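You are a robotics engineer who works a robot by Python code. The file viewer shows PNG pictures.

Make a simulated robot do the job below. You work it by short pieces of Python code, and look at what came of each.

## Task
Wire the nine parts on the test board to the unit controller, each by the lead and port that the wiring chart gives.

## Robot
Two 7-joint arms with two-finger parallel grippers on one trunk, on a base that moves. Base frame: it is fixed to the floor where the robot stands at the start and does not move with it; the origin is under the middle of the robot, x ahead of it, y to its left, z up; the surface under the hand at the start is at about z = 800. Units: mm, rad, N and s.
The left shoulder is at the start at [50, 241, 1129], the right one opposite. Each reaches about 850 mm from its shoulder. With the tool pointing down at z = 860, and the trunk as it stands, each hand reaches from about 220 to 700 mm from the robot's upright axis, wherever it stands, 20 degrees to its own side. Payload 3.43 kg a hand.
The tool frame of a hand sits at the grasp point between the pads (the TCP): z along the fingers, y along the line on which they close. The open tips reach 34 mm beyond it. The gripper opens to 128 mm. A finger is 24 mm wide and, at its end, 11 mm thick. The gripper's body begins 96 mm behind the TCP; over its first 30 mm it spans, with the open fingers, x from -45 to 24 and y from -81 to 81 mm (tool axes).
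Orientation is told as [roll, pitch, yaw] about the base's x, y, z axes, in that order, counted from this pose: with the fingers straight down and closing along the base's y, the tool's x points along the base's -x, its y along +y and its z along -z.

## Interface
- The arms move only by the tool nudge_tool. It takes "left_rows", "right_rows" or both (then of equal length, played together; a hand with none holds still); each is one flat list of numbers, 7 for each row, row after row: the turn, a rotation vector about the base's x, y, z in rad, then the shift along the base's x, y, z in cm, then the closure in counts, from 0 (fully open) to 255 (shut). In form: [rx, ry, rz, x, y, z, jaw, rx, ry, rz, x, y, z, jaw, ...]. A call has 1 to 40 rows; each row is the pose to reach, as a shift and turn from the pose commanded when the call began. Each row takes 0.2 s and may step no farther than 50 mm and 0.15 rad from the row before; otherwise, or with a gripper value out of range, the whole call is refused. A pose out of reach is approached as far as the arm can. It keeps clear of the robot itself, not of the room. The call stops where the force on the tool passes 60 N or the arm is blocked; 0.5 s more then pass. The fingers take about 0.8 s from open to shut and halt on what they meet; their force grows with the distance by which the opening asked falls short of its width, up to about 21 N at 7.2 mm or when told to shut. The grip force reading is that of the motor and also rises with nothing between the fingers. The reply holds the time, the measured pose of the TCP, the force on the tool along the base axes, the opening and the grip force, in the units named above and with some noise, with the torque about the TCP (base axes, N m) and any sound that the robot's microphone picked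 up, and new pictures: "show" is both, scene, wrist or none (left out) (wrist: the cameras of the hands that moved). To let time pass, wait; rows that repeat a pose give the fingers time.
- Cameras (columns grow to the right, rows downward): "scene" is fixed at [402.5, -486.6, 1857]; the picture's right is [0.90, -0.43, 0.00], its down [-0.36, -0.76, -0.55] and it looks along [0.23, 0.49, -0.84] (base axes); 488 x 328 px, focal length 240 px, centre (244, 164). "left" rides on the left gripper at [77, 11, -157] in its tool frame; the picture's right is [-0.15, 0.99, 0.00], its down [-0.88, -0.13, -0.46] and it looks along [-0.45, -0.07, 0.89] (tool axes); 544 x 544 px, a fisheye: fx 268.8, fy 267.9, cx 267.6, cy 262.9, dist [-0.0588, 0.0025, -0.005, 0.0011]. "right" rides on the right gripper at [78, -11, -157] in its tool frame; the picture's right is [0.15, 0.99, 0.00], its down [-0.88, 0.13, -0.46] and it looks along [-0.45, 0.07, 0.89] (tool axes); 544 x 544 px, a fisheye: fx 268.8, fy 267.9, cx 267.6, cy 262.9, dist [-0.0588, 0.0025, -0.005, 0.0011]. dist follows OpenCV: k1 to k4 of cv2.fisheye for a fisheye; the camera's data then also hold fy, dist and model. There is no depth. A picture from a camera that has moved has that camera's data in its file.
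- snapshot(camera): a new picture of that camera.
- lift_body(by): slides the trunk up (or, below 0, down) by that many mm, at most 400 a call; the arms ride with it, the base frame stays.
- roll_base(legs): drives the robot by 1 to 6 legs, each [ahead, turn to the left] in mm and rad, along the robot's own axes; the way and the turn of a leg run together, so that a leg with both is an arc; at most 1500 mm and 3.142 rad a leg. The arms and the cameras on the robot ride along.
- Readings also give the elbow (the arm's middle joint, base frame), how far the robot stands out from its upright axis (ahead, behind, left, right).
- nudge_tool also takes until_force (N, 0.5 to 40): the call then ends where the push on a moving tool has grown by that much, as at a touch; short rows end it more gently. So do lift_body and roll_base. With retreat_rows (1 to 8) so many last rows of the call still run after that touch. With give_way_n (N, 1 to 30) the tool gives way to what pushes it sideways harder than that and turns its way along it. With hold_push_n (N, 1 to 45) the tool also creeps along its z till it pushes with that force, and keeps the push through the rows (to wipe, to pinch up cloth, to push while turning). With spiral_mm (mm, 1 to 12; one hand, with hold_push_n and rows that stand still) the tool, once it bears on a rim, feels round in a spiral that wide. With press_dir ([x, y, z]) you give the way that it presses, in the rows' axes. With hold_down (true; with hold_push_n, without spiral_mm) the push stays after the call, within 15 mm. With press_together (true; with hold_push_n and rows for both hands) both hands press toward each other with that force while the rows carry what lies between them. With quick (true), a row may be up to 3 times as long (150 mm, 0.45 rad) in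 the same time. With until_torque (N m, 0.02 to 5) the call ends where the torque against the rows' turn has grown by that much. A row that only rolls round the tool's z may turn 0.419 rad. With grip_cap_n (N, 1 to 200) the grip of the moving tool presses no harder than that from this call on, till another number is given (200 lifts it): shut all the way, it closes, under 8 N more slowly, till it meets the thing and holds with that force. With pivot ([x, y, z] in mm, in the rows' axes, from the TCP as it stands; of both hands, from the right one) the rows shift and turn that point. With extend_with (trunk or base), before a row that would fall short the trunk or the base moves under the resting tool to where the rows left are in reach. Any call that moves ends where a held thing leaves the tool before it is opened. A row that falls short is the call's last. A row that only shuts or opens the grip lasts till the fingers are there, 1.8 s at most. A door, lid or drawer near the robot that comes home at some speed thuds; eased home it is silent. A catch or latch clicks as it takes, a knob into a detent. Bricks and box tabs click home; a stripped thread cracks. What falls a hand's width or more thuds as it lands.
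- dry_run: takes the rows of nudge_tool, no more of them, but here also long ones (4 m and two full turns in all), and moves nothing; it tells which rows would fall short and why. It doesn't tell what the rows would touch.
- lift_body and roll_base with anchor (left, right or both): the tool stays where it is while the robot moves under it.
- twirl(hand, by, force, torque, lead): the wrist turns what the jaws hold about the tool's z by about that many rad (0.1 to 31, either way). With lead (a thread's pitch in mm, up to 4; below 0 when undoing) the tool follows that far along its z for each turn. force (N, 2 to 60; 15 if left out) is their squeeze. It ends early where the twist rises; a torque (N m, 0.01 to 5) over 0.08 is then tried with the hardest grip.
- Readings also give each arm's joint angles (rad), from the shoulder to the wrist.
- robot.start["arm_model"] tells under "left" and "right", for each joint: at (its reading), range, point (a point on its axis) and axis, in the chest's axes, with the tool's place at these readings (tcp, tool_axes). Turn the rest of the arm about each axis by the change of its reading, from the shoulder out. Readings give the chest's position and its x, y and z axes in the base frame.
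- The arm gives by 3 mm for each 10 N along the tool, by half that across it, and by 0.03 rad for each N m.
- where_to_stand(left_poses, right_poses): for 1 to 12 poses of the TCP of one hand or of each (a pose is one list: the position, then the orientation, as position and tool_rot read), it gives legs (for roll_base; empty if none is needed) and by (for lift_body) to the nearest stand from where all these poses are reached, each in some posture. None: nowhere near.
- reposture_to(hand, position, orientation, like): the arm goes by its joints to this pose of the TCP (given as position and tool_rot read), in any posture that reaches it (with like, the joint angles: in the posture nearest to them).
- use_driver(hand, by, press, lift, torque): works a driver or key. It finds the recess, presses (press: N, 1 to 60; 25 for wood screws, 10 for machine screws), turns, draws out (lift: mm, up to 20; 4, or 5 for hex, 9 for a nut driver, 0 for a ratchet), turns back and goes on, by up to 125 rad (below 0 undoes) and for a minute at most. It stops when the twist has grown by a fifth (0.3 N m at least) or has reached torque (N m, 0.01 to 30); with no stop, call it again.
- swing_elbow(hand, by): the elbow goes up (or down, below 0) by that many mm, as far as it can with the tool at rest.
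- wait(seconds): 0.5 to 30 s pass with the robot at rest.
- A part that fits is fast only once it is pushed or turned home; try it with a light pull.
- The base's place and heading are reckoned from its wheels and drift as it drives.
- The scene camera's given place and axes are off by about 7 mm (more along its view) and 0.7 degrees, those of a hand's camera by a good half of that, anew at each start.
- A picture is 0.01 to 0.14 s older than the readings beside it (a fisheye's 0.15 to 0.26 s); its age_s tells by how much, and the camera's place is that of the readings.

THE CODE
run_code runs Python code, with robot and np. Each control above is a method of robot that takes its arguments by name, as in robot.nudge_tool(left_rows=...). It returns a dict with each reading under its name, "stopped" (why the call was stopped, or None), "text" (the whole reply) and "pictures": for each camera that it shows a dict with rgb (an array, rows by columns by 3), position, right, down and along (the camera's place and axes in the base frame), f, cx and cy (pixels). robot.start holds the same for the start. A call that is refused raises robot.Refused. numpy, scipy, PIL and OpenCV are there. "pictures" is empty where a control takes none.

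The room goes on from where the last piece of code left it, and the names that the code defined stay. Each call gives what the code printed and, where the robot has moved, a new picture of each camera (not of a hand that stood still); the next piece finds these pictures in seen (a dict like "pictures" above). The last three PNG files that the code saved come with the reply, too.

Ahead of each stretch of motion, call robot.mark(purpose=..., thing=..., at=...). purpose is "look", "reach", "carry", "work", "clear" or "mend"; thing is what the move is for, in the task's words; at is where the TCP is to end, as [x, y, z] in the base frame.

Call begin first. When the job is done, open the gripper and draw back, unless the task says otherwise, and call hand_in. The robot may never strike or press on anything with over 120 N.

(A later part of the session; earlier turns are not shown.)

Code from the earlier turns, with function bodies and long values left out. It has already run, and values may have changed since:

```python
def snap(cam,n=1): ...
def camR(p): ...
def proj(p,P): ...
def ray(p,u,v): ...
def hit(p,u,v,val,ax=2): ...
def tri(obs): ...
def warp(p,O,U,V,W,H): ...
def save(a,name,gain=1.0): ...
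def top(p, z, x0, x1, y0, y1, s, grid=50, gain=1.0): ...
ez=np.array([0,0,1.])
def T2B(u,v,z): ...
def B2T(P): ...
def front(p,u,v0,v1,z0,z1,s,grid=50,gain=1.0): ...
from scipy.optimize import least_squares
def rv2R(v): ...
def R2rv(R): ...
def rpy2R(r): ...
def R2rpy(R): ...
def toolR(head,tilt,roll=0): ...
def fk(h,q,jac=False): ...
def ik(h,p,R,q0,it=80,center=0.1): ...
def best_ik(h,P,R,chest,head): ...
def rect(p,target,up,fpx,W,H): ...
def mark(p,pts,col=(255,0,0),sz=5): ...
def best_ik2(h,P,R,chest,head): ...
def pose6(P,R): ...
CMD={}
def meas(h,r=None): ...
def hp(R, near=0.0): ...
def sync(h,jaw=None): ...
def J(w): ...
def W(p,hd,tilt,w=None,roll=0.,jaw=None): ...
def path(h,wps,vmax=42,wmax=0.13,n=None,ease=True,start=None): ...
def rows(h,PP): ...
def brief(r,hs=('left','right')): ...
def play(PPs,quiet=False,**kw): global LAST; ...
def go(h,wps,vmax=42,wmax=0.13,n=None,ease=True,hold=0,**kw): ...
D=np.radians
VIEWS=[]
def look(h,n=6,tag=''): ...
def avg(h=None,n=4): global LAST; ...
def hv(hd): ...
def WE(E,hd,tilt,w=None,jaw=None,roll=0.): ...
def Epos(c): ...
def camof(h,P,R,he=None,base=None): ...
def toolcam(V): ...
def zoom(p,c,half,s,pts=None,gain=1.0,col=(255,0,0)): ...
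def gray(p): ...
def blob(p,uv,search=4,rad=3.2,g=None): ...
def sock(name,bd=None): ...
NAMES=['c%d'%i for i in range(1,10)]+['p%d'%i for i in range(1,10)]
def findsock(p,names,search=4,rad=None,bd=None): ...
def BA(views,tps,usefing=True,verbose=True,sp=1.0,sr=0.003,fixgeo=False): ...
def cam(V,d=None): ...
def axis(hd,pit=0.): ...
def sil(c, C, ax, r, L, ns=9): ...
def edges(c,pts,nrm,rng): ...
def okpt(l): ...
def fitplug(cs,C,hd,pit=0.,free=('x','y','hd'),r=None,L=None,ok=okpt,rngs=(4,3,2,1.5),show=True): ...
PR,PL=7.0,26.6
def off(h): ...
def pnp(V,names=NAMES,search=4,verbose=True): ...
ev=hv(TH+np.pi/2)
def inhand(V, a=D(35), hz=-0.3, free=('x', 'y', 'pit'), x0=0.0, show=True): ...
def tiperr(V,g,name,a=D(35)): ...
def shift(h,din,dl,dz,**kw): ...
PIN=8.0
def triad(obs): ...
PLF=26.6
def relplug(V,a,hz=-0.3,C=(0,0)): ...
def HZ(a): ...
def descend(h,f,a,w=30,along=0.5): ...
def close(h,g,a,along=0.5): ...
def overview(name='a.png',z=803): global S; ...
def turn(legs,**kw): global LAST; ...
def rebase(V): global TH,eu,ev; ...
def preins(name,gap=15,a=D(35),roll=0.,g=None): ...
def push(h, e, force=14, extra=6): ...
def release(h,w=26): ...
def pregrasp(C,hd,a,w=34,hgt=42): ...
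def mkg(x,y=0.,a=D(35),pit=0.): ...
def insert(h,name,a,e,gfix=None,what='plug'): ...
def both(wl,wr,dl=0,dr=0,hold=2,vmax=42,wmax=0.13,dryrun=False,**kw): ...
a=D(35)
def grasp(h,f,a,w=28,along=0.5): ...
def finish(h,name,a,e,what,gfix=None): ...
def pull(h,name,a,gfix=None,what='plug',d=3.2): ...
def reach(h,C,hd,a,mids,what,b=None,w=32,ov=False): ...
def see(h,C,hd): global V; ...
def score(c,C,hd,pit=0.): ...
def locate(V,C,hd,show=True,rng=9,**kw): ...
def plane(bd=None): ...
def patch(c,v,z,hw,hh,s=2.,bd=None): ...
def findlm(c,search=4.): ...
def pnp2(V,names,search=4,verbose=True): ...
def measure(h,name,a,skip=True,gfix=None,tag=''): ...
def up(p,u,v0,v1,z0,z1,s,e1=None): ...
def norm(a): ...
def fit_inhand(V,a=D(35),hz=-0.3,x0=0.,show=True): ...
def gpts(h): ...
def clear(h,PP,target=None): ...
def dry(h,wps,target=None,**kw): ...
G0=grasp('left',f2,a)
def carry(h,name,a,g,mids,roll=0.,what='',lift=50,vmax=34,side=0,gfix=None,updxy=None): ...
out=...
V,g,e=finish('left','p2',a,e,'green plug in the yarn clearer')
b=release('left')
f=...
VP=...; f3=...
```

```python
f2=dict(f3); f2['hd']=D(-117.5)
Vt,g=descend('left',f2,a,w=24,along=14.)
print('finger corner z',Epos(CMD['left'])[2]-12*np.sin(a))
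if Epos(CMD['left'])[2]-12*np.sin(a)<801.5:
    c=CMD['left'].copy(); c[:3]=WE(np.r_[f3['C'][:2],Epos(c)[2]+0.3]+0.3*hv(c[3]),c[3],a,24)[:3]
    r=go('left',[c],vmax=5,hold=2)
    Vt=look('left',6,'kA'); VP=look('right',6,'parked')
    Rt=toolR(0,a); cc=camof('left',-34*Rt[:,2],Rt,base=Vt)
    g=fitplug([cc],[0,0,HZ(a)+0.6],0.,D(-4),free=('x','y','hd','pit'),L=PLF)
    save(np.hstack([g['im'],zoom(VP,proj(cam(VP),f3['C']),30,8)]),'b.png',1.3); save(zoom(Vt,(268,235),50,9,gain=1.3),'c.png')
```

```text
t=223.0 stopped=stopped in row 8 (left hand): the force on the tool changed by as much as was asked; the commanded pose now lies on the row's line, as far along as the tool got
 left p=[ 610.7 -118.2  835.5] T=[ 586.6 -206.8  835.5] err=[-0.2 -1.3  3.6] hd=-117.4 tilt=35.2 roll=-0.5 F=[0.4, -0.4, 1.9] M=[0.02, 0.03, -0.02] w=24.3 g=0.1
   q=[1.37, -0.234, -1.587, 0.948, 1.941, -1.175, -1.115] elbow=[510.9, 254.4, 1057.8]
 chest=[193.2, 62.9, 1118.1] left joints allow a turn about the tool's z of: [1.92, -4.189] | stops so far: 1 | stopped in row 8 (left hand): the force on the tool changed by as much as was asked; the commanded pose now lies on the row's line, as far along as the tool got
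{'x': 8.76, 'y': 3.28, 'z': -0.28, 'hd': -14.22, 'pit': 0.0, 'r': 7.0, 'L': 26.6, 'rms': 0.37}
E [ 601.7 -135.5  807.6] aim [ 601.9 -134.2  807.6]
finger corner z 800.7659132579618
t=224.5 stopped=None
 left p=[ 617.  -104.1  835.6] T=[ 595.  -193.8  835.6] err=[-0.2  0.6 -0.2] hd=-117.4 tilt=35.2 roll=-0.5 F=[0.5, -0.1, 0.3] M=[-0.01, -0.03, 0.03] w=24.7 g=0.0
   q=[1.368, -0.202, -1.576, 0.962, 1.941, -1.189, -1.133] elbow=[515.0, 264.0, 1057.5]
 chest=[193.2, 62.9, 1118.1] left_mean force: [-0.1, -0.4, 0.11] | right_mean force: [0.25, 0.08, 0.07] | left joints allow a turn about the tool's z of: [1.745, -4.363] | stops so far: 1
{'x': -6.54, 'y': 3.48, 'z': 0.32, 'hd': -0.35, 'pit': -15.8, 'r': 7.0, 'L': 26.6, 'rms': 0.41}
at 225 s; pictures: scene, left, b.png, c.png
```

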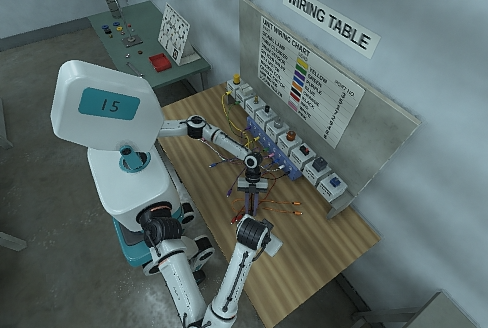

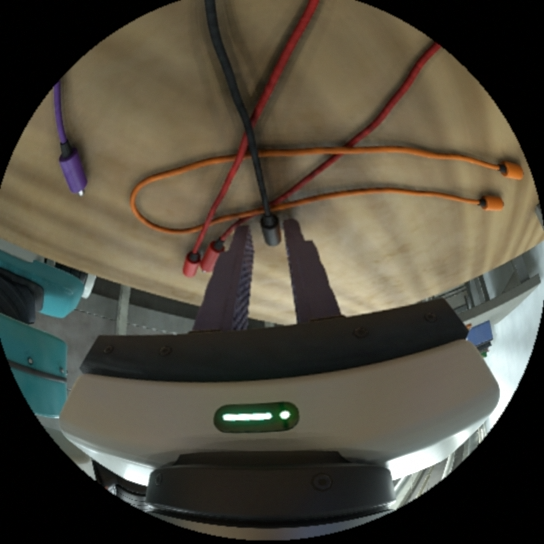

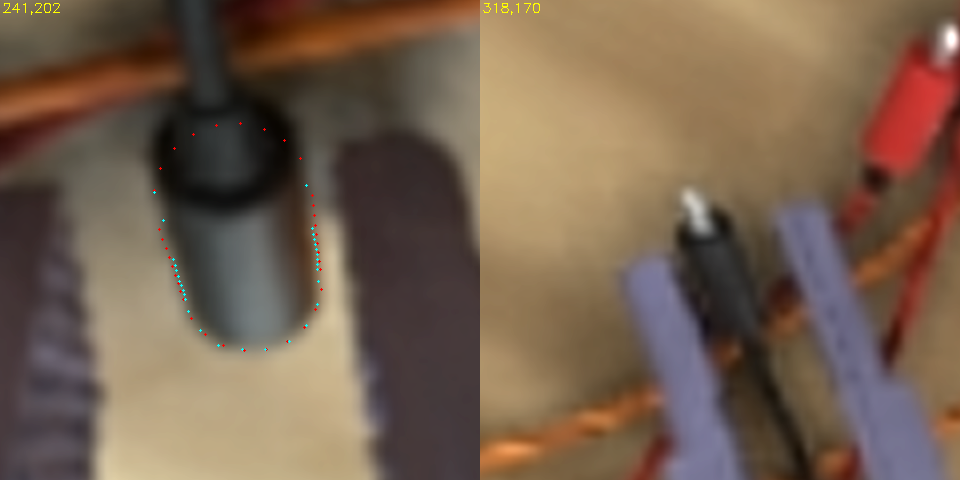

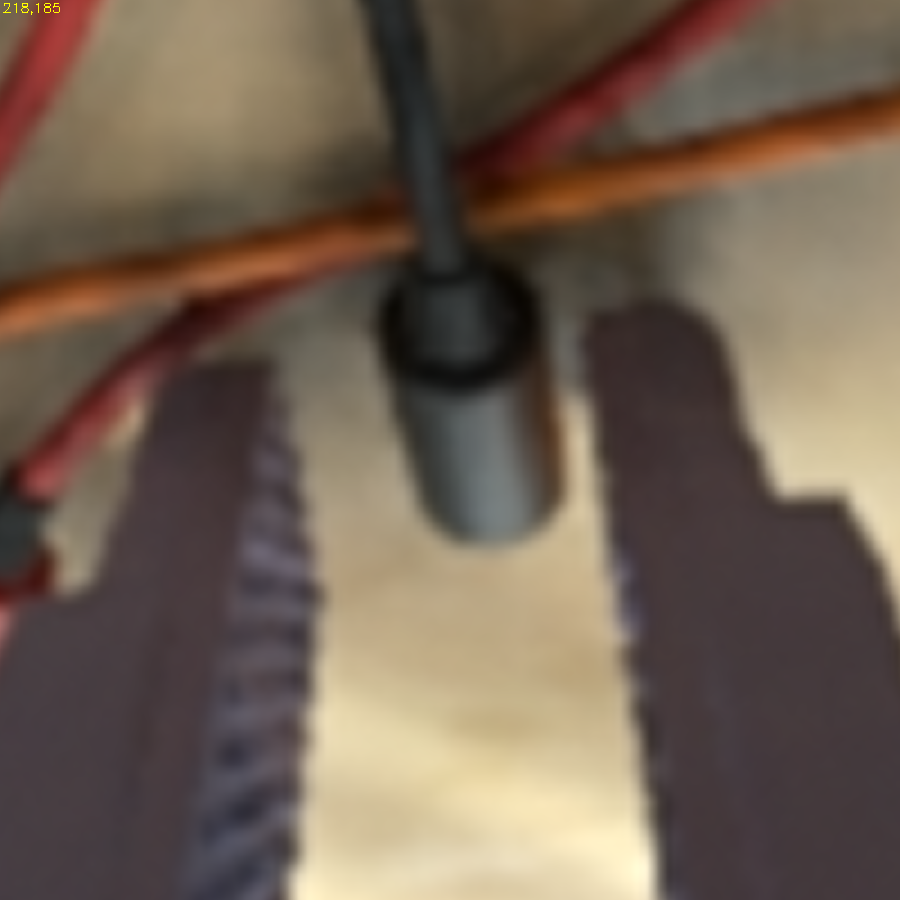

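```python
def fit_black(V,a,x0,y0,pit=0.,z=None,free=('x','y','pit')):
    # dark plug: front rim, both sides and the upper rim of the dark rear face
    Rt=toolR(0,a); c=camof(V['hand'],-34*Rt[:,2],Rt,base=V); par=dict(x=x0,y=y0,z=HZ(a) if z is None else z,hd=0.,pit=pit)
    def geo(p):
        C=np.array([p['x'],p['y'],p['z']]); ax=axis(p['hd'],p['pit']); pts,nrm,lab=sil(c,C,ax,PR,PLF)
        k=np.array([l[0]=='side' or (l[1]>0 and abs(l[2])<1.0) for l in lab]); pts=list(pts[k]);nrm=list(nrm[k])
        e2=np.cross(ez,ax); e2/=np.linalg.norm(e2); e1=np.cross(ax,e2)
        for an in np.linspace(-0.7,0.7,9):
            n=e1*np.cos(an)+e2*np.sin(an); pts.append(C-ax*PLF/2+PR*n); nrm.append(n)
        return np.array(pts),np.array(nrm)
    for rng in (2.5,2,1.5):
        pts,nrm=geo(par); e,n,w=edges(c,pts,nrm,rng); w[:18]*=0.5
        def res(x):
            p=dict(par); p.update(zip(free,x)); return ((proj(c,geo(p)[0])-e)*n).sum(1)*w
        s=least_squares(res,[par[k] for k in free],loss='cauchy',f_scale=rng/5,x_scale='jac'); par.update(zip(free,s.x))
    C=np.array([par['x'],par['y'],par['z']]); par['C']=C; par['im']=zoom(c,proj(c,C),30,8,proj(c,geo(par)[0]),1.3)
    print({k:round(float(np.degrees(v) if k in('hd','pit') else v),2) for k,v in par.items() if k not in('im','C')}); return par
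Vref=[v for v in VIEWS if v.get('tag')=='gripped' and v['hand']=='left'][0]
gref=fit_black(Vref,a,0.5,0.2)
g=fit_black(Vt,a,-9,3.3,D(-3))
c=CMD['left'].copy(); c[:3]+=(g['x']+0.3)*hv(c[3])+(g['y']-0.5)*hv(c[3]+np.pi/2)
r=go('left',[c],vmax=4,hold=2)
Vt=look('left',6,'kA2')
best=min([(abs(x),x) for x in [0]]); 
Rt=toolR(0,a); cc=camof('left',-34*Rt[:,2],Rt,base=Vt)
x0,y0=max([(x,y) for x in np.arange(-10,4,1.) for y in np.arange(-3,4,1.)],key=lambda p:score(cc,[p[0],p[1],HZ(a)],0.,D(-2)))
g2=fit_black(Vt,a,x0,y0,D(-2))
save(np.hstack([gref['im'],g['im'],g2['im']]),'b.png'); save(zoom(Vt,(268,235),50,9,gain=1.3),'c.png')
```

```text
{'x': 0.48, 'y': 0.03, 'z': -0.28, 'hd': 0.0, 'pit': 2.09}
Traceback (most recent call last):
  File "code69", line 21, in <module>
    g=fit_black(Vt,a,-9,3.3,D(-3))
  File "code69", line 13, in fit_black
    pts,nrm=geo(par); e,n,w=edges(c,pts,nrm,rng); w[:18]*=0.5
                                                  ^^^^^^^^^^^
numpy._core._exceptions._UFuncOutputCastingError: Cannot cast ufunc 'multiply' output from dtype('float64') to dtype('int64') with casting rule 'same_kind'
at 225 s; pictures: none, as the robot has not moved
```

```python
_edges=edges
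def edges(c,pts,nrm,rng):
    e,n,w=_edges(c,pts,nrm,rng); return e,n,w.astype(float)
g=fit_black(Vt,a,-9,3.3,D(-3))
assert -12<g['x']<-5
c=CMD['left'].copy(); c[:3]+=(g['x']+0.8)*hv(c[3])+(g['y']-0.5)*hv(c[3]+np.pi/2)
r=go('left',[c],vmax=4,hold=2)
Vt=look('left',6,'kA2')
Rt=toolR(0,a); cc=camof('left',-34*Rt[:,2],Rt,base=Vt)
x0,y0=max([(x,y) for x in np.arange(-10,4,1.) for y in np.arange(-3,4,1.)],key=lambda p:score(cc,[p[0],p[1],HZ(a)],0.,D(-2)))
g2=fit_black(Vt,a,x0,y0,D(-2))
save(np.hstack([gref['im'],g['im'],g2['im']]),'b.png'); save(zoom(Vt,(268,235),50,9,gain=1.3),'c.png')
```

```text
{'x': -9.42, 'y': 3.49, 'z': -0.28, 'hd': 0.0, 'pit': -4.21}
t=226.0 stopped=None
 left p=[623.8 -98.8 834.6] T=[ 602.5 -189.6  834.6] err=[-0.  -0.3 -1.2] hd=-117.3 tilt=35.4 roll=-0.4 F=[-0.8, -0.6, 2.2] M=[-0.04, 0.1, 0.01] w=24.7 g=0.4
   q=[1.365, -0.195, -1.569, 0.942, 1.944, -1.203, -1.157] elbow=[517.3, 265.8, 1056.9]
 chest=[192.3, 62.6, 1117.7] left_mean force: [-1.0, -1.44, 2.26] | right_mean force: [0.24, 0.18, -0.39] | left joints allow a turn about the tool's z of: [1.745, -4.363] | stops so far: 1
{'x': -3.43, 'y': 0.6, 'z': -0.28, 'hd': 0.0, 'pit': -5.01}
at 226 s; pictures: scene, left, b.png, c.png
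```

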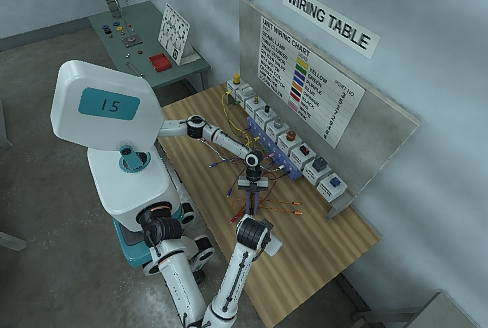

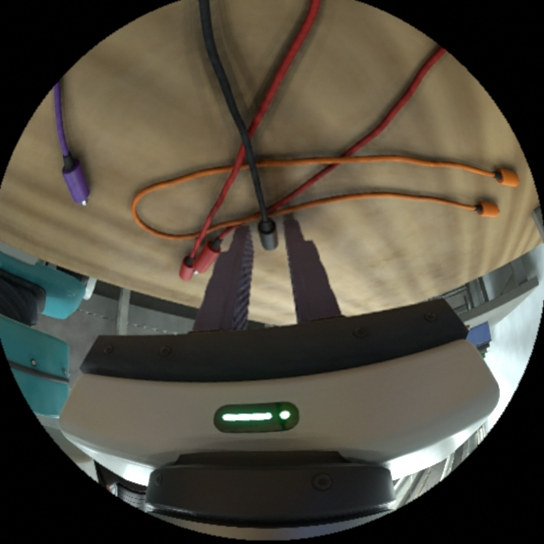

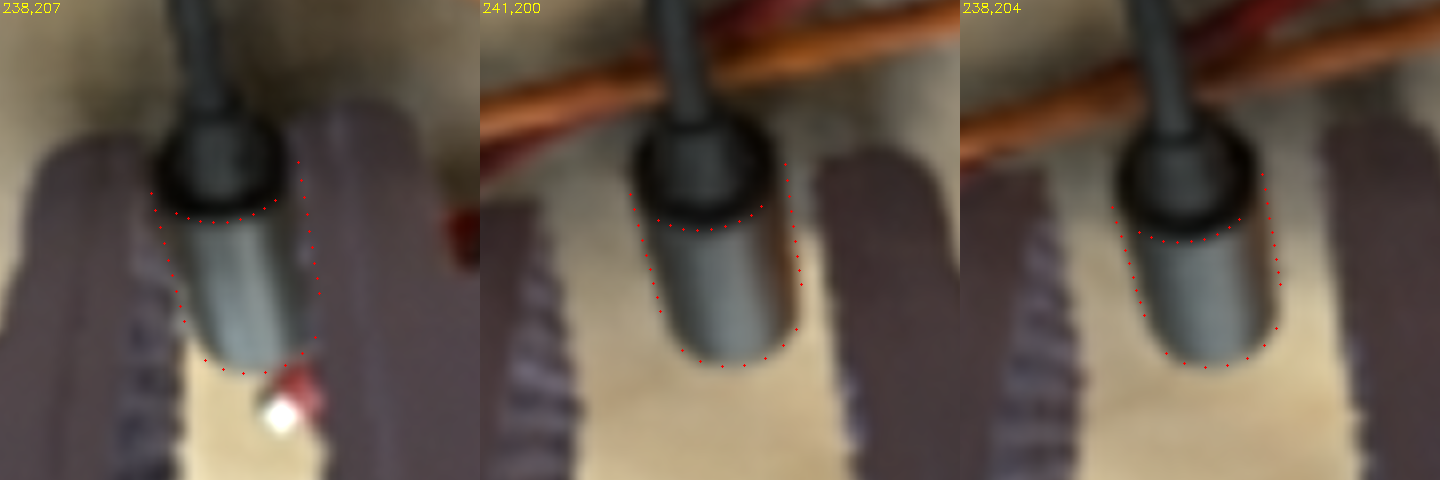

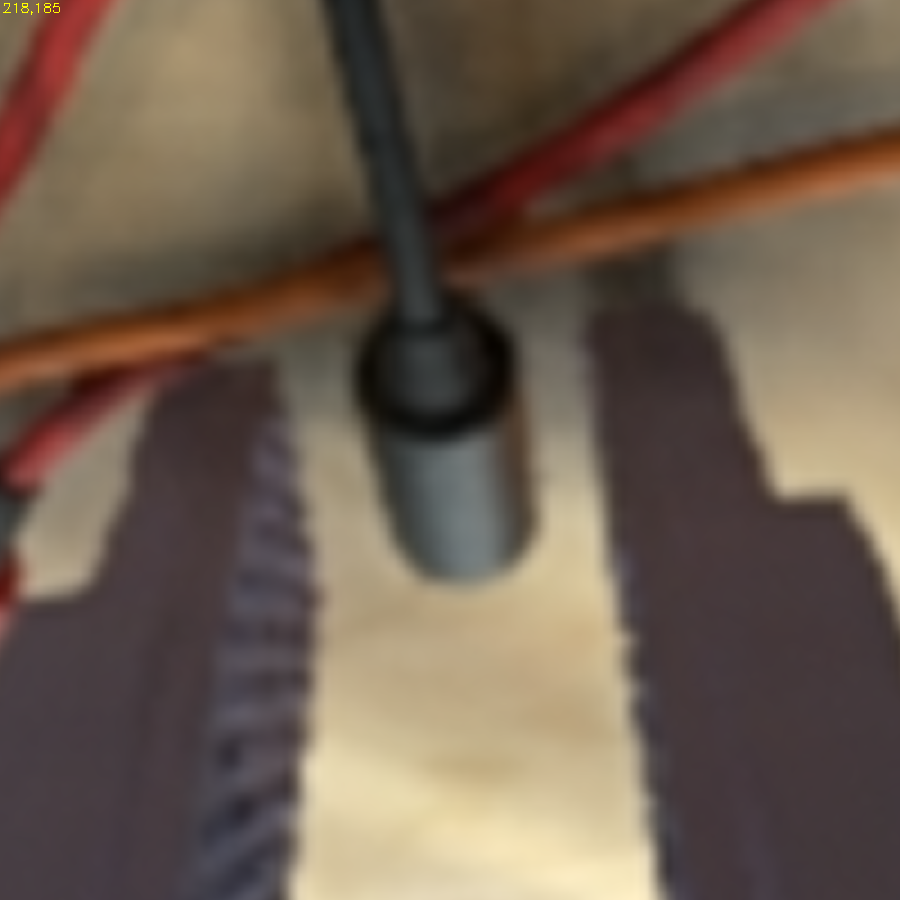

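```python
robot.mark(purpose='mend',thing='draw the black plug off the cable crossing',at=[float(x) for x in CMD['left'][:3]+28*hv(CMD['left'][3])])
c0=CMD['left'].copy(); c0[2]+=0.5; c1=c0.copy(); c1[6]=255
r=play({'left':np.array([c1,c1,c1])},quiet=True); print(r['left_grip_width'])
c2=c1.copy(); c2[:3]+=32*hv(c0[3])+0.8*ez
r=go('left',[c2],vmax=12,quiet=True)
c3=c2.copy(); c3[6]=J(24); c4=c3.copy(); c4[:3]+=-6*hv(c0[3])
r=play({'left':np.array([c3,c3,c3,c4,c4])},quiet=True)
c0=CMD['left'].copy()
r=play({'left':np.array([c0+np.r_[0,0,-0.7*k,0,0,0,0] for k in range(1,8)])},until_force=1.5); CMD['left'][3:6]=c0[3:6]
Vt=look('left',6,'kA3')
cc=camof('left',-34*Rt[:,2],Rt,base=Vt)
x0,y0=max([(x,y) for x in np.arange(-8,8,1.) for y in np.arange(-4,5,1.)],key=lambda p:score(cc,[p[0],p[1],HZ(a)],0.))
g2=fit_black(Vt,a,x0,y0,0.); g=relplug(Vt,a,HZ(a),(x0,y0))
save(np.hstack([g2['im'],g['im']]),'b.png'); save(zoom(Vt,(268,235),50,9,gain=1.3),'c.png')
```

```text
12.9
t=231.7 stopped=stopped in row 5 (left hand): the force on the tool changed by as much as was asked; the commanded pose now lies on the row's line, as far along as the tool got
 left p=[ 613.1 -119.6  834.5] T=[ 588.8 -208.6  834.5] err=[1.3 1.9 2.3] hd=-117.5 tilt=34.8 roll=0.0 F=[0.1, 0.1, -0.6] M=[0.03, 0.02, -0.01] w=23.9 g=0.0
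   q=[1.358, -0.251, -1.564, 0.922, 1.915, -1.192, -1.126] elbow=[510.8, 248.6, 1055.9]
 chest=[192.5, 62.7, 1117.6] left joints allow a turn about the tool's z of: [1.92, -4.189] | stops so far: 1 | stopped in row 5 (left hand): the force on the tool changed by as much as was asked; the commanded pose now lies on the row's line, as far along as the tool got
{'x': -9.01, 'y': 0.14, 'z': -0.28, 'hd': 0.0, 'pit': -0.95}
{'x': -17.49, 'y': 0.27, 'z': -0.28, 'hd': 1.33, 'pit': 0.0, 'r': 7.0, 'L': 26.6, 'rms': 0.74}
at 232 s; pictures: scene, left, b.png, c.png
```

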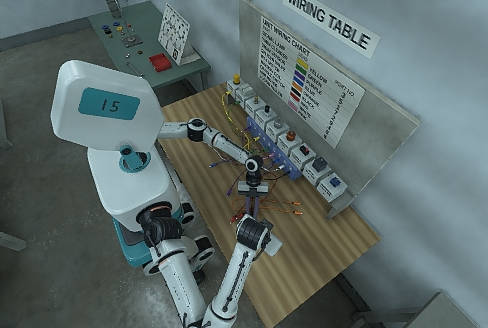

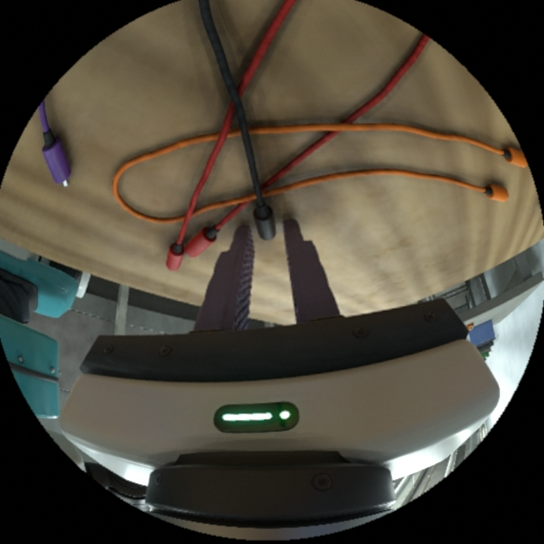

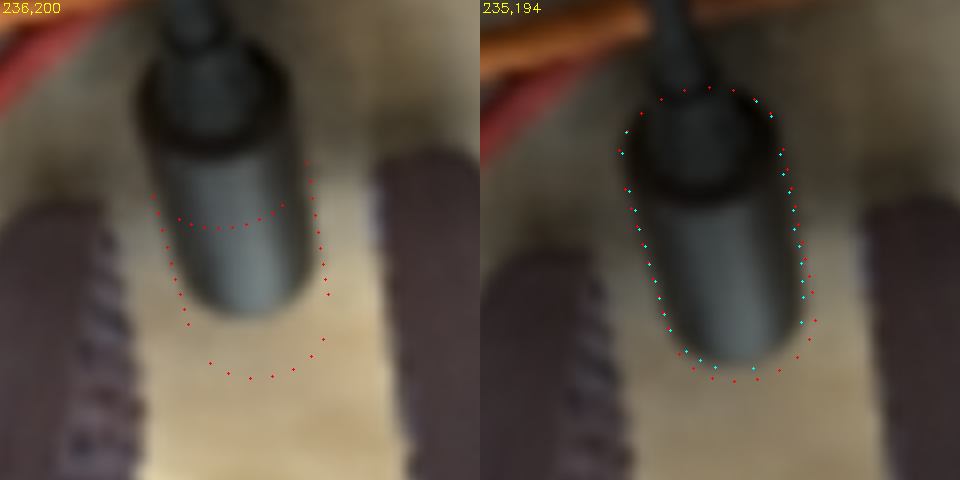

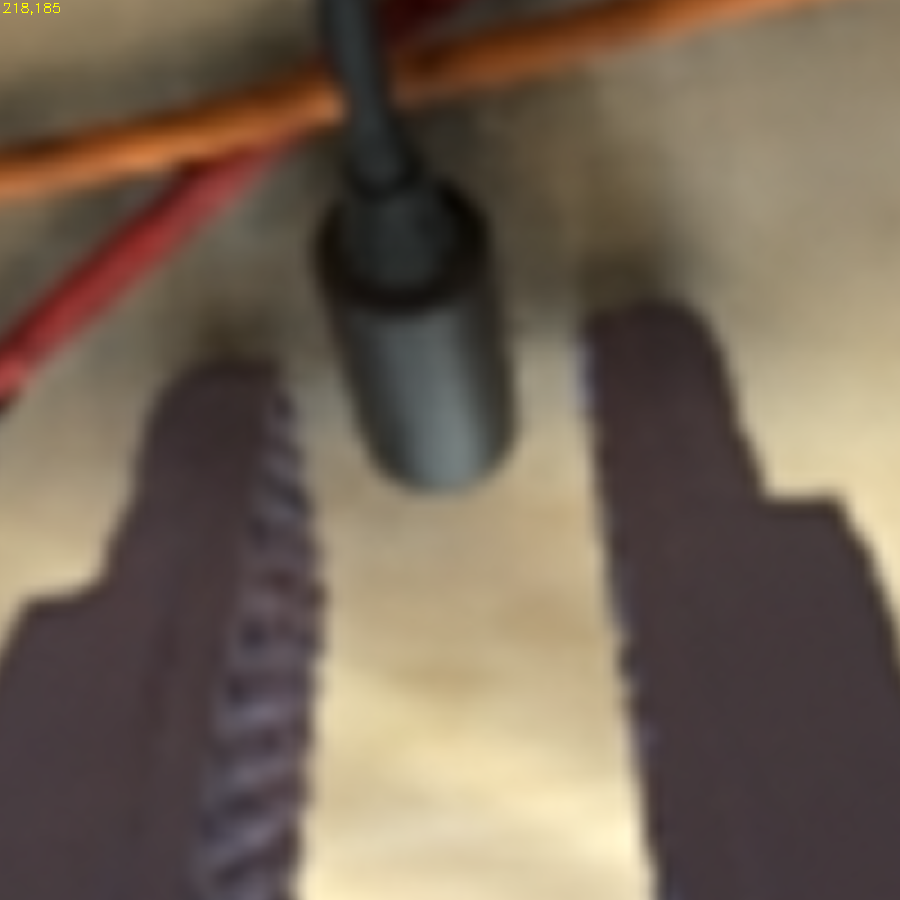

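```python
g2=fit_black(Vt,a,-19.5,0.,0.)
robot.mark(purpose='reach',thing='black lead, second plug',at=[float(x) for x in CMD['left'][:3]+g2['x']*hv(CMD['left'][3])])
c=CMD['left'].copy(); c[:3]+=(g2['x']+0.3)*hv(c[3])+(g2['y'])*hv(c[3]+np.pi/2)+0.5*ez; c[6]=J(16.5)
cm=c.copy(); cm[:3]=CMD['left'][:3]+0.25*(c[:3]-CMD['left'][:3])
r=go('left',[cm,c],vmax=5,hold=2)
Vt=look('left',6,'kA4')
cc=camof('left',-34*Rt[:,2],Rt,base=Vt)
x0,y0=max([(x,y) for x in np.arange(-10,4,1.) for y in np.arange(-2,3,1.)],key=lambda p:score(cc,[p[0],p[1],HZ(a)],0.))
g3=fit_black(Vt,a,x0,y0,0.)
save(np.hstack([g2['im'],g3['im']]),'b.png'); save(zoom(Vt,(268,235),50,9,gain=1.3),'c.png')
```

```text
{'x': -19.48, 'y': 0.22, 'z': -0.28, 'hd': 0.0, 'pit': -2.57}
t=233.3 stopped=None
 left p=[ 621.7 -103.3  835.7] T=[ 599.7 -193.7  835.7] err=[-0.5 -0.6  0.7] hd=-117.5 tilt=34.8 roll=0.0 F=[0.3, -1.1, -0.1] M=[0.0, 0.01, 0.02] w=17.1 g=0.2
   q=[1.356, -0.211, -1.552, 0.937, 1.913, -1.208, -1.145] elbow=[516.7, 259.2, 1057.3]
 chest=[192.5, 62.7, 1117.6] left_mean force: [0.39, 0.28, -0.1] | right_mean force: [0.24, -0.61, 0.11] | left joints allow a turn about the tool's z of: [1.745, -4.363] | stops so far: 1
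{'x': -2.08, 'y': 0.38, 'z': -0.28, 'hd': 0.0, 'pit': -2.94}
at 233 s; pictures: scene, left, b.png, c.png
```

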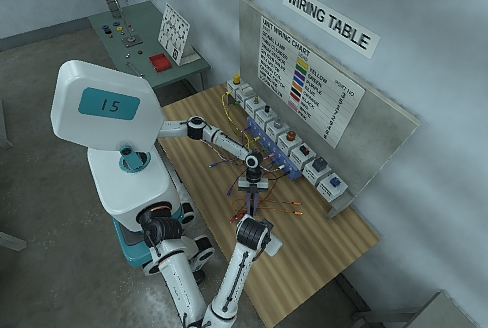

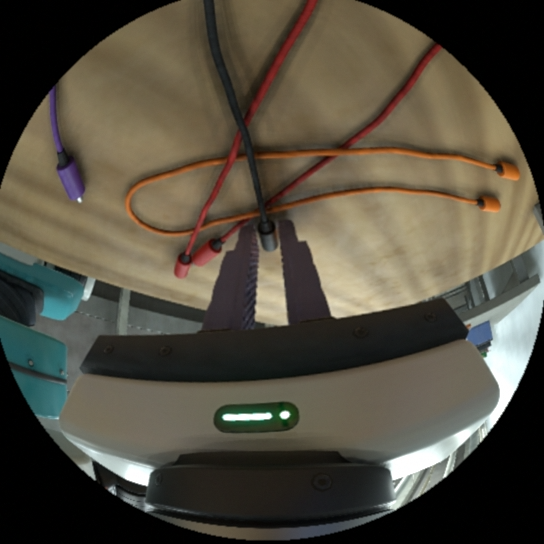

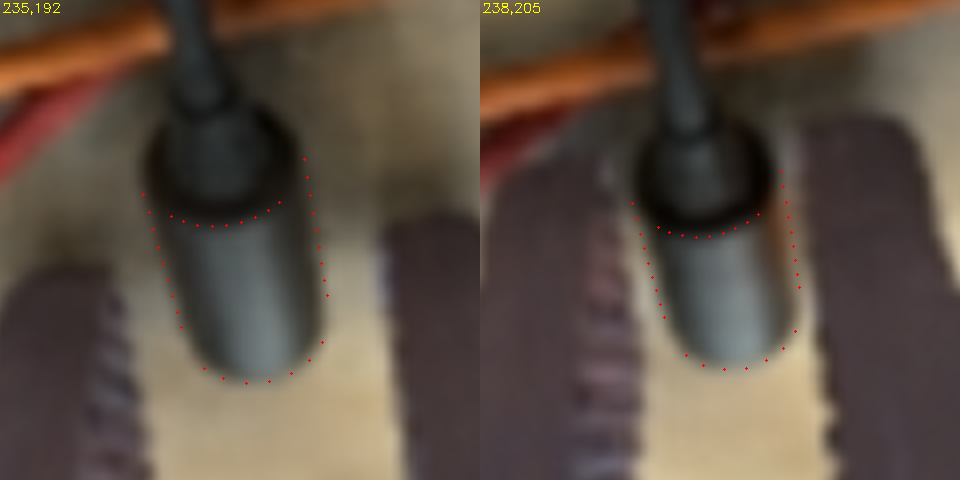

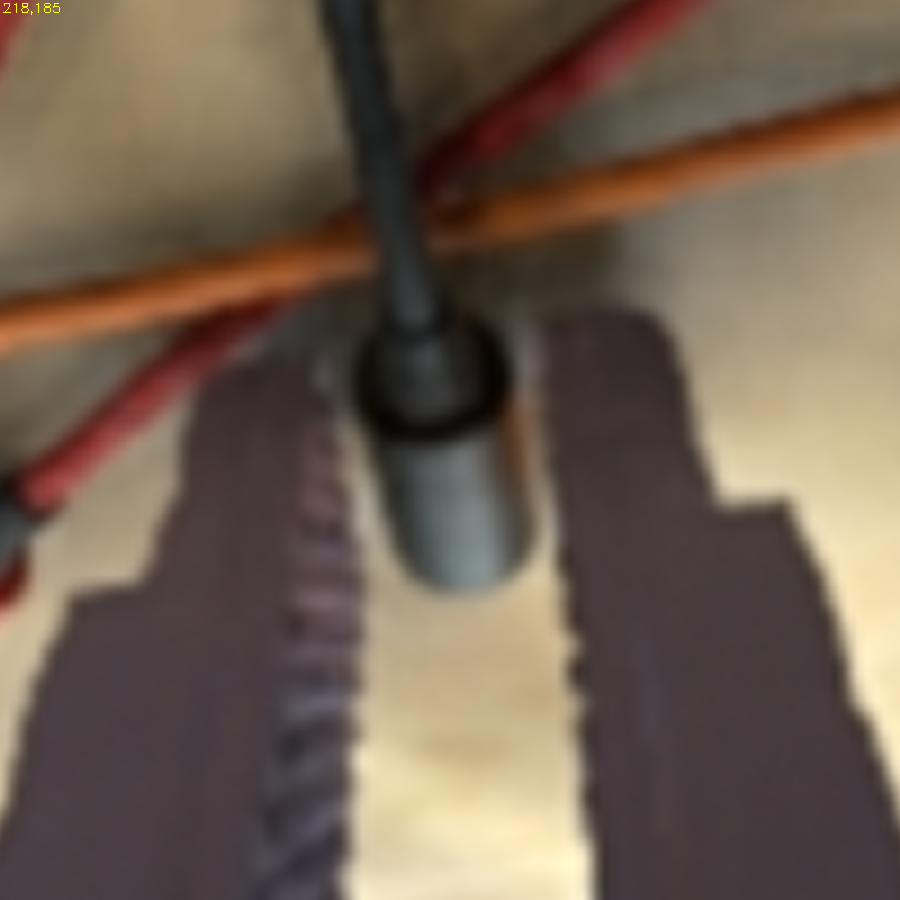

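```python
c1=CMD['left'].copy(); c1[:3]+=-2.3*hv(c1[3])+0.2*hv(c1[3]+np.pi/2); c2=c1.copy(); c2[6]=255
r=play({'left':np.array([c1,c1,c2,c2,c2])})
Vg=look('left',6,'kA gripped'); g3=fit_black(Vg,a,-0.5,0.2,D(-3)); save(g3['im'],'b.png',1.1)
print('front rim and boot rows',proj(camof('left',-34*Rt[:,2],Rt),g3['C']))
```

```text
t=234.9 stopped=None
 left p=[ 622.1 -101.7  835.6] T=[ 600.4 -192.2  835.6] err=[-1.3 -1.   0.6] hd=-117.5 tilt=34.8 roll=0.0 F=[0.2, 0.3, -0.5] M=[0.0, -0.02, 0.01] w=12.9 g=21.2
   q=[1.356, -0.206, -1.552, 0.939, 1.913, -1.21, -1.147] elbow=[512.6, 261.3, 1054.3]
 chest=[192.5, 62.7, 1117.6] left_mean force: [-0.29, 0.03, -0.24] | right_mean force: [0.34, 0.18, 0.03] | left joints allow a turn about the tool's z of: [1.745, -4.363] | stops so far: 1
{'x': 0.02, 'y': 0.42, 'z': -0.28, 'hd': 0.0, 'pit': -2.44}
front rim and boot rows [268.17573137 236.82371946]
at 235 s; pictures: scene, left, b.png
```

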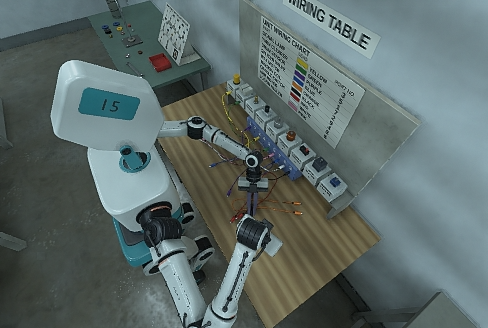

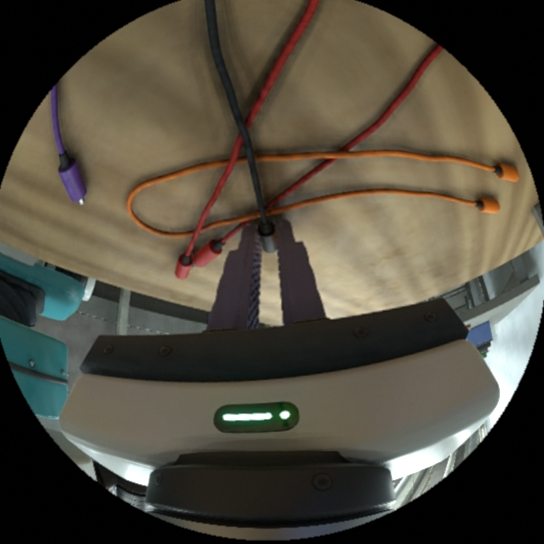

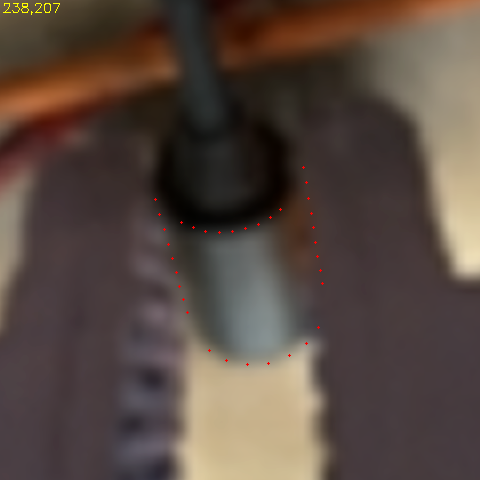

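```python
def carry(h,name,a,g,mids,roll=0.,what='',lift=50,vmax=34,side=0,gfix=None,updxy=None):
    c0=CMD[h].copy(); up=c0.copy(); up[2]+=lift; up[:2]+=0.12*(mids[0][:2]-c0[:2])*min(1,100/np.linalg.norm(mids[0][:2]-c0[:2])) if updxy is None else updxy
    g0=mkg(g['x'],0,a) if gfix is None else gfix
    m2=preins(name,55,a,roll,g0); m2[2]+=20; m2[:3]+=side*ev
    wps=[up]+mids+[m2,preins(name,26,a,roll,g0),preins(name,12,a,roll,g0)]
    t=dry(h,wps+[preins(name,-17,a,roll,g0)],vmax=vmax,target=name)
    if 'every row is in reach' not in t['text']: return None
    robot.mark(purpose='carry',thing=what,at=[float(x) for x in preins(name,-PIN,a,roll)[:3]])
    r=go(h,wps,vmax=vmax,hold=2)
    V,g,e=measure(h,name,a,skip=False,gfix=gfix)
    c=cam(V); im=zoom(c,(268,245),60,8,proj(c,[sock(n) for n in NAMES]),1.3)
    if 'im' in g: im=np.hstack([im,np.vstack([g['im'],g['im']*0])])
    save(im,'c.png'); return V,g,e
gk=mkg(0.,0.25,a,D(-3.5))
out=carry('left','p6',a,gk,[W([660,-50,965],D(-75),a,jaw=255),W([715,10,1000],D(-25),D(37),jaw=255)],what='black lead to the tension coil',gfix=gk,roll=D(-5))
if out:
    g3=fit_black(out[0],a,0,0.2,D(-3)); save(g3['im'],'b.png',1.3)
overview()
```

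```text
24 rows: every row is in reach | clearance {'body-board': (93.1, 79), 'body-table': (110.5, 0), 'fing-board': (-4.4, 79)}
t=240.0 stopped=None
 left p=[802.8  62.6 977.5] T=[803.3 -56.3 977.5] err=[-1.  -1.2 -0.9] hd=8.4 tilt=38.7 roll=-5.1 F=[0.3, 0.5, -1.0] M=[0.01, 0.0, -0.03] w=12.9 g=21.6
   q=[1.89, -0.031, -1.855, 1.299, 1.288, -1.168, 1.501] elbow=[506.6, 317.4, 1208.9]
 chest=[193.1, 62.4, 1116.2] left_mean force: [0.28, -0.29, -0.46] | right_mean force: [0.24, 0.0, -0.43] | left joints allow a turn about the tool's z of: [4.538, -1.571] | stops so far: 1
 marks c2 c4 p3 p4 p5 p7 p8 p9 d1 d2 d3 l3 d4 l4 d5 l5 d6 d7 l7 d8 l8 d9 l9 t1 t3 rms 0.21 dv [-0.44   1.217  1.194  0.     0.001 -0.005]
tip - socket (in, left, up) [-13.4    0.04   0.36] axis yaw/pitch deg [-0.3  0.1]
{'x': -1.35, 'y': -0.52, 'z': -0.28, 'hd': 0.0, 'pit': -2.78}
at 240 s; pictures: scene, left, c.png, b.png, a.png
```

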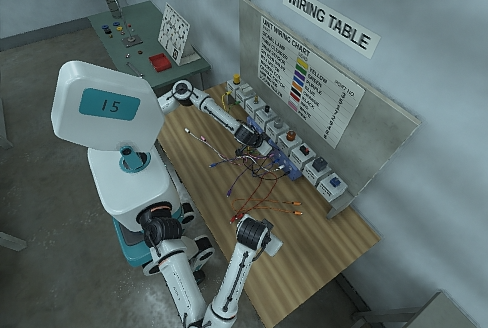

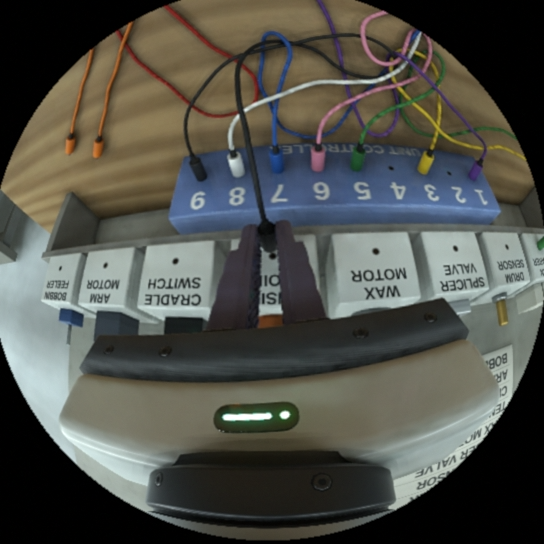

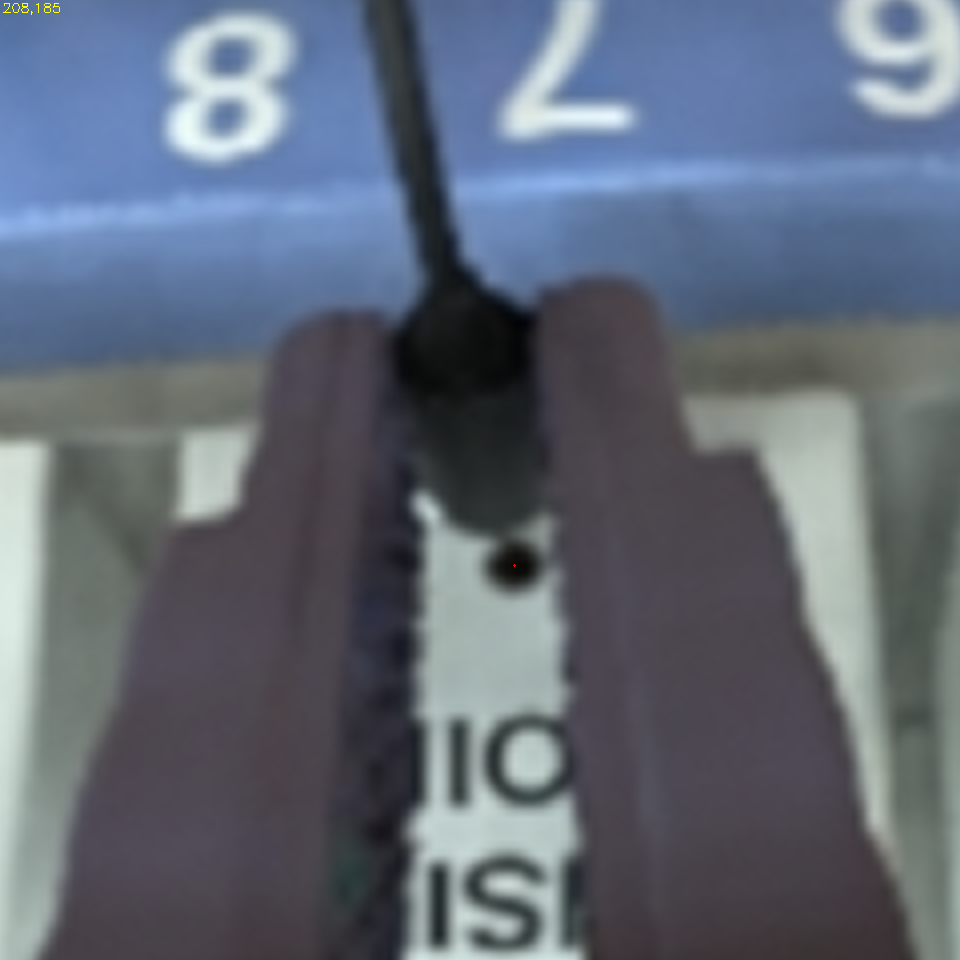

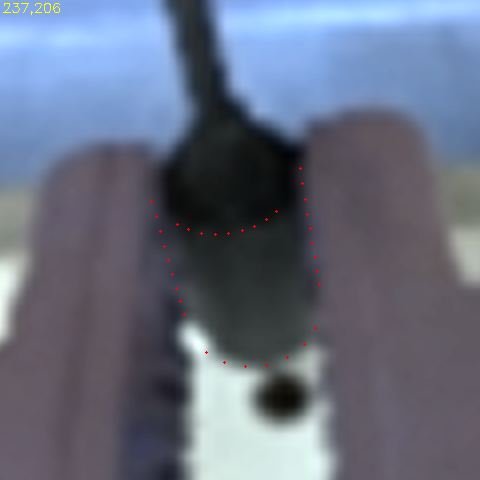

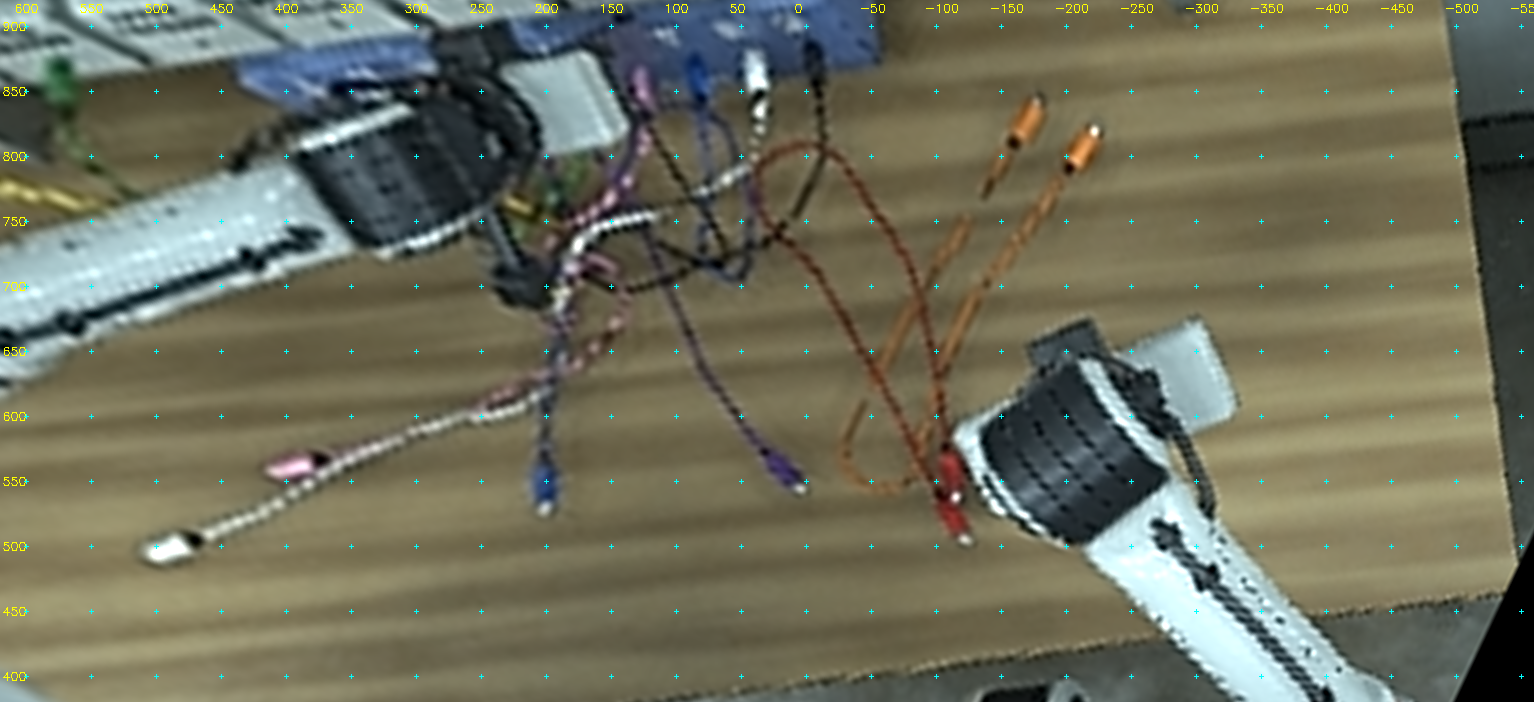

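```python
V,g,e=out; gk=mkg(-0.6,0.2,a,D(-3.5)); e=tiperr(V,gk,'p6')
V,g,e=finish('left','p6',a,e,'black plug in the tension coil',gk)
VP=look('right',8,'parked'); save(top(cam(VP),806,470,660,-200,0,6,grid=10,gain=1.15),'a.png')
```

```text
tip - socket (in, left, up) [-14.    -0.01   0.33] axis yaw/pitch deg [-0.3  0.1]
 marks c2 c4 p3 p4 p5 p7 p8 p9 d1 d2 d3 l3 d4 l4 d5 l5 d6 d7 l7 d8 l8 d9 l9 t1 rms 0.20 dv [-0.588  0.064  0.211  0.001  0.    -0.004]
tip - socket (in, left, up) [-3.63 -1.51 -1.23] axis yaw/pitch deg [-0.4  0.2]
t=244.5 stopped=stopped in row 14 (left hand): the force on the tool changed by as much as was asked; the commanded pose now lies on the row's line, as far along as the tool got
 left p=[824.6  66.8 977.8] T=[825.4 -55.3 977.8] err=[-9.7 -2.7 -1.3] hd=8.5 tilt=37.8 roll=-5.4 F=[-3.2, 0.6, 0.0] M=[0.03, 0.03, 0.02] w=12.9 g=20.7
   q=[1.854, -0.054, -1.834, 1.175, 1.311, -1.157, 1.396] elbow=[513.0, 309.1, 1196.1]
 chest=[192.9, 62.4, 1116.2] left joints allow a turn about the tool's z of: [4.363, -2.094] | heard: snap | stops so far: 1 | stopped in row 14 (left hand): the force on the tool changed by as much as was asked; the commanded pose now lies on the row's line, as far along as the tool got
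 marks c2 c4 p3 p4 p5 p7 p8 p9 d1 d2 d3 d4 l4 d5 l5 d6 d7 l7 d8 l8 d9 l9 t1 rms 0.20 dv [ 0.15   0.3    1.194  0.005  0.002 -0.001]
tip - socket (in, left, up) [ 8.19  0.   -0.06] axis yaw/pitch deg [-0.1 -0.8]
pull: force along pin 3.3 N, side -2.5, up -2.9 []
 marks c2 c4 p3 p4 p5 p7 p8 p9 d1 d2 d3 d4 l4 d5 l5 d6 d7 l7 d8 l8 d9 l9 t1 rms 0.20 dv [ 0.053  0.324  1.022  0.001 -0.002 -0.001]
tip - socket (in, left, up) [ 8.21  0.01 -0.01] axis yaw/pitch deg [-0.4  0. ]
DONE ['c3', 'p1', 'c9', 'c7', 'c6', 'c8', 'c5', 'c1', 'p2', 'p6']
at 246 s; pictures: scene, left, c.png, a.png
```

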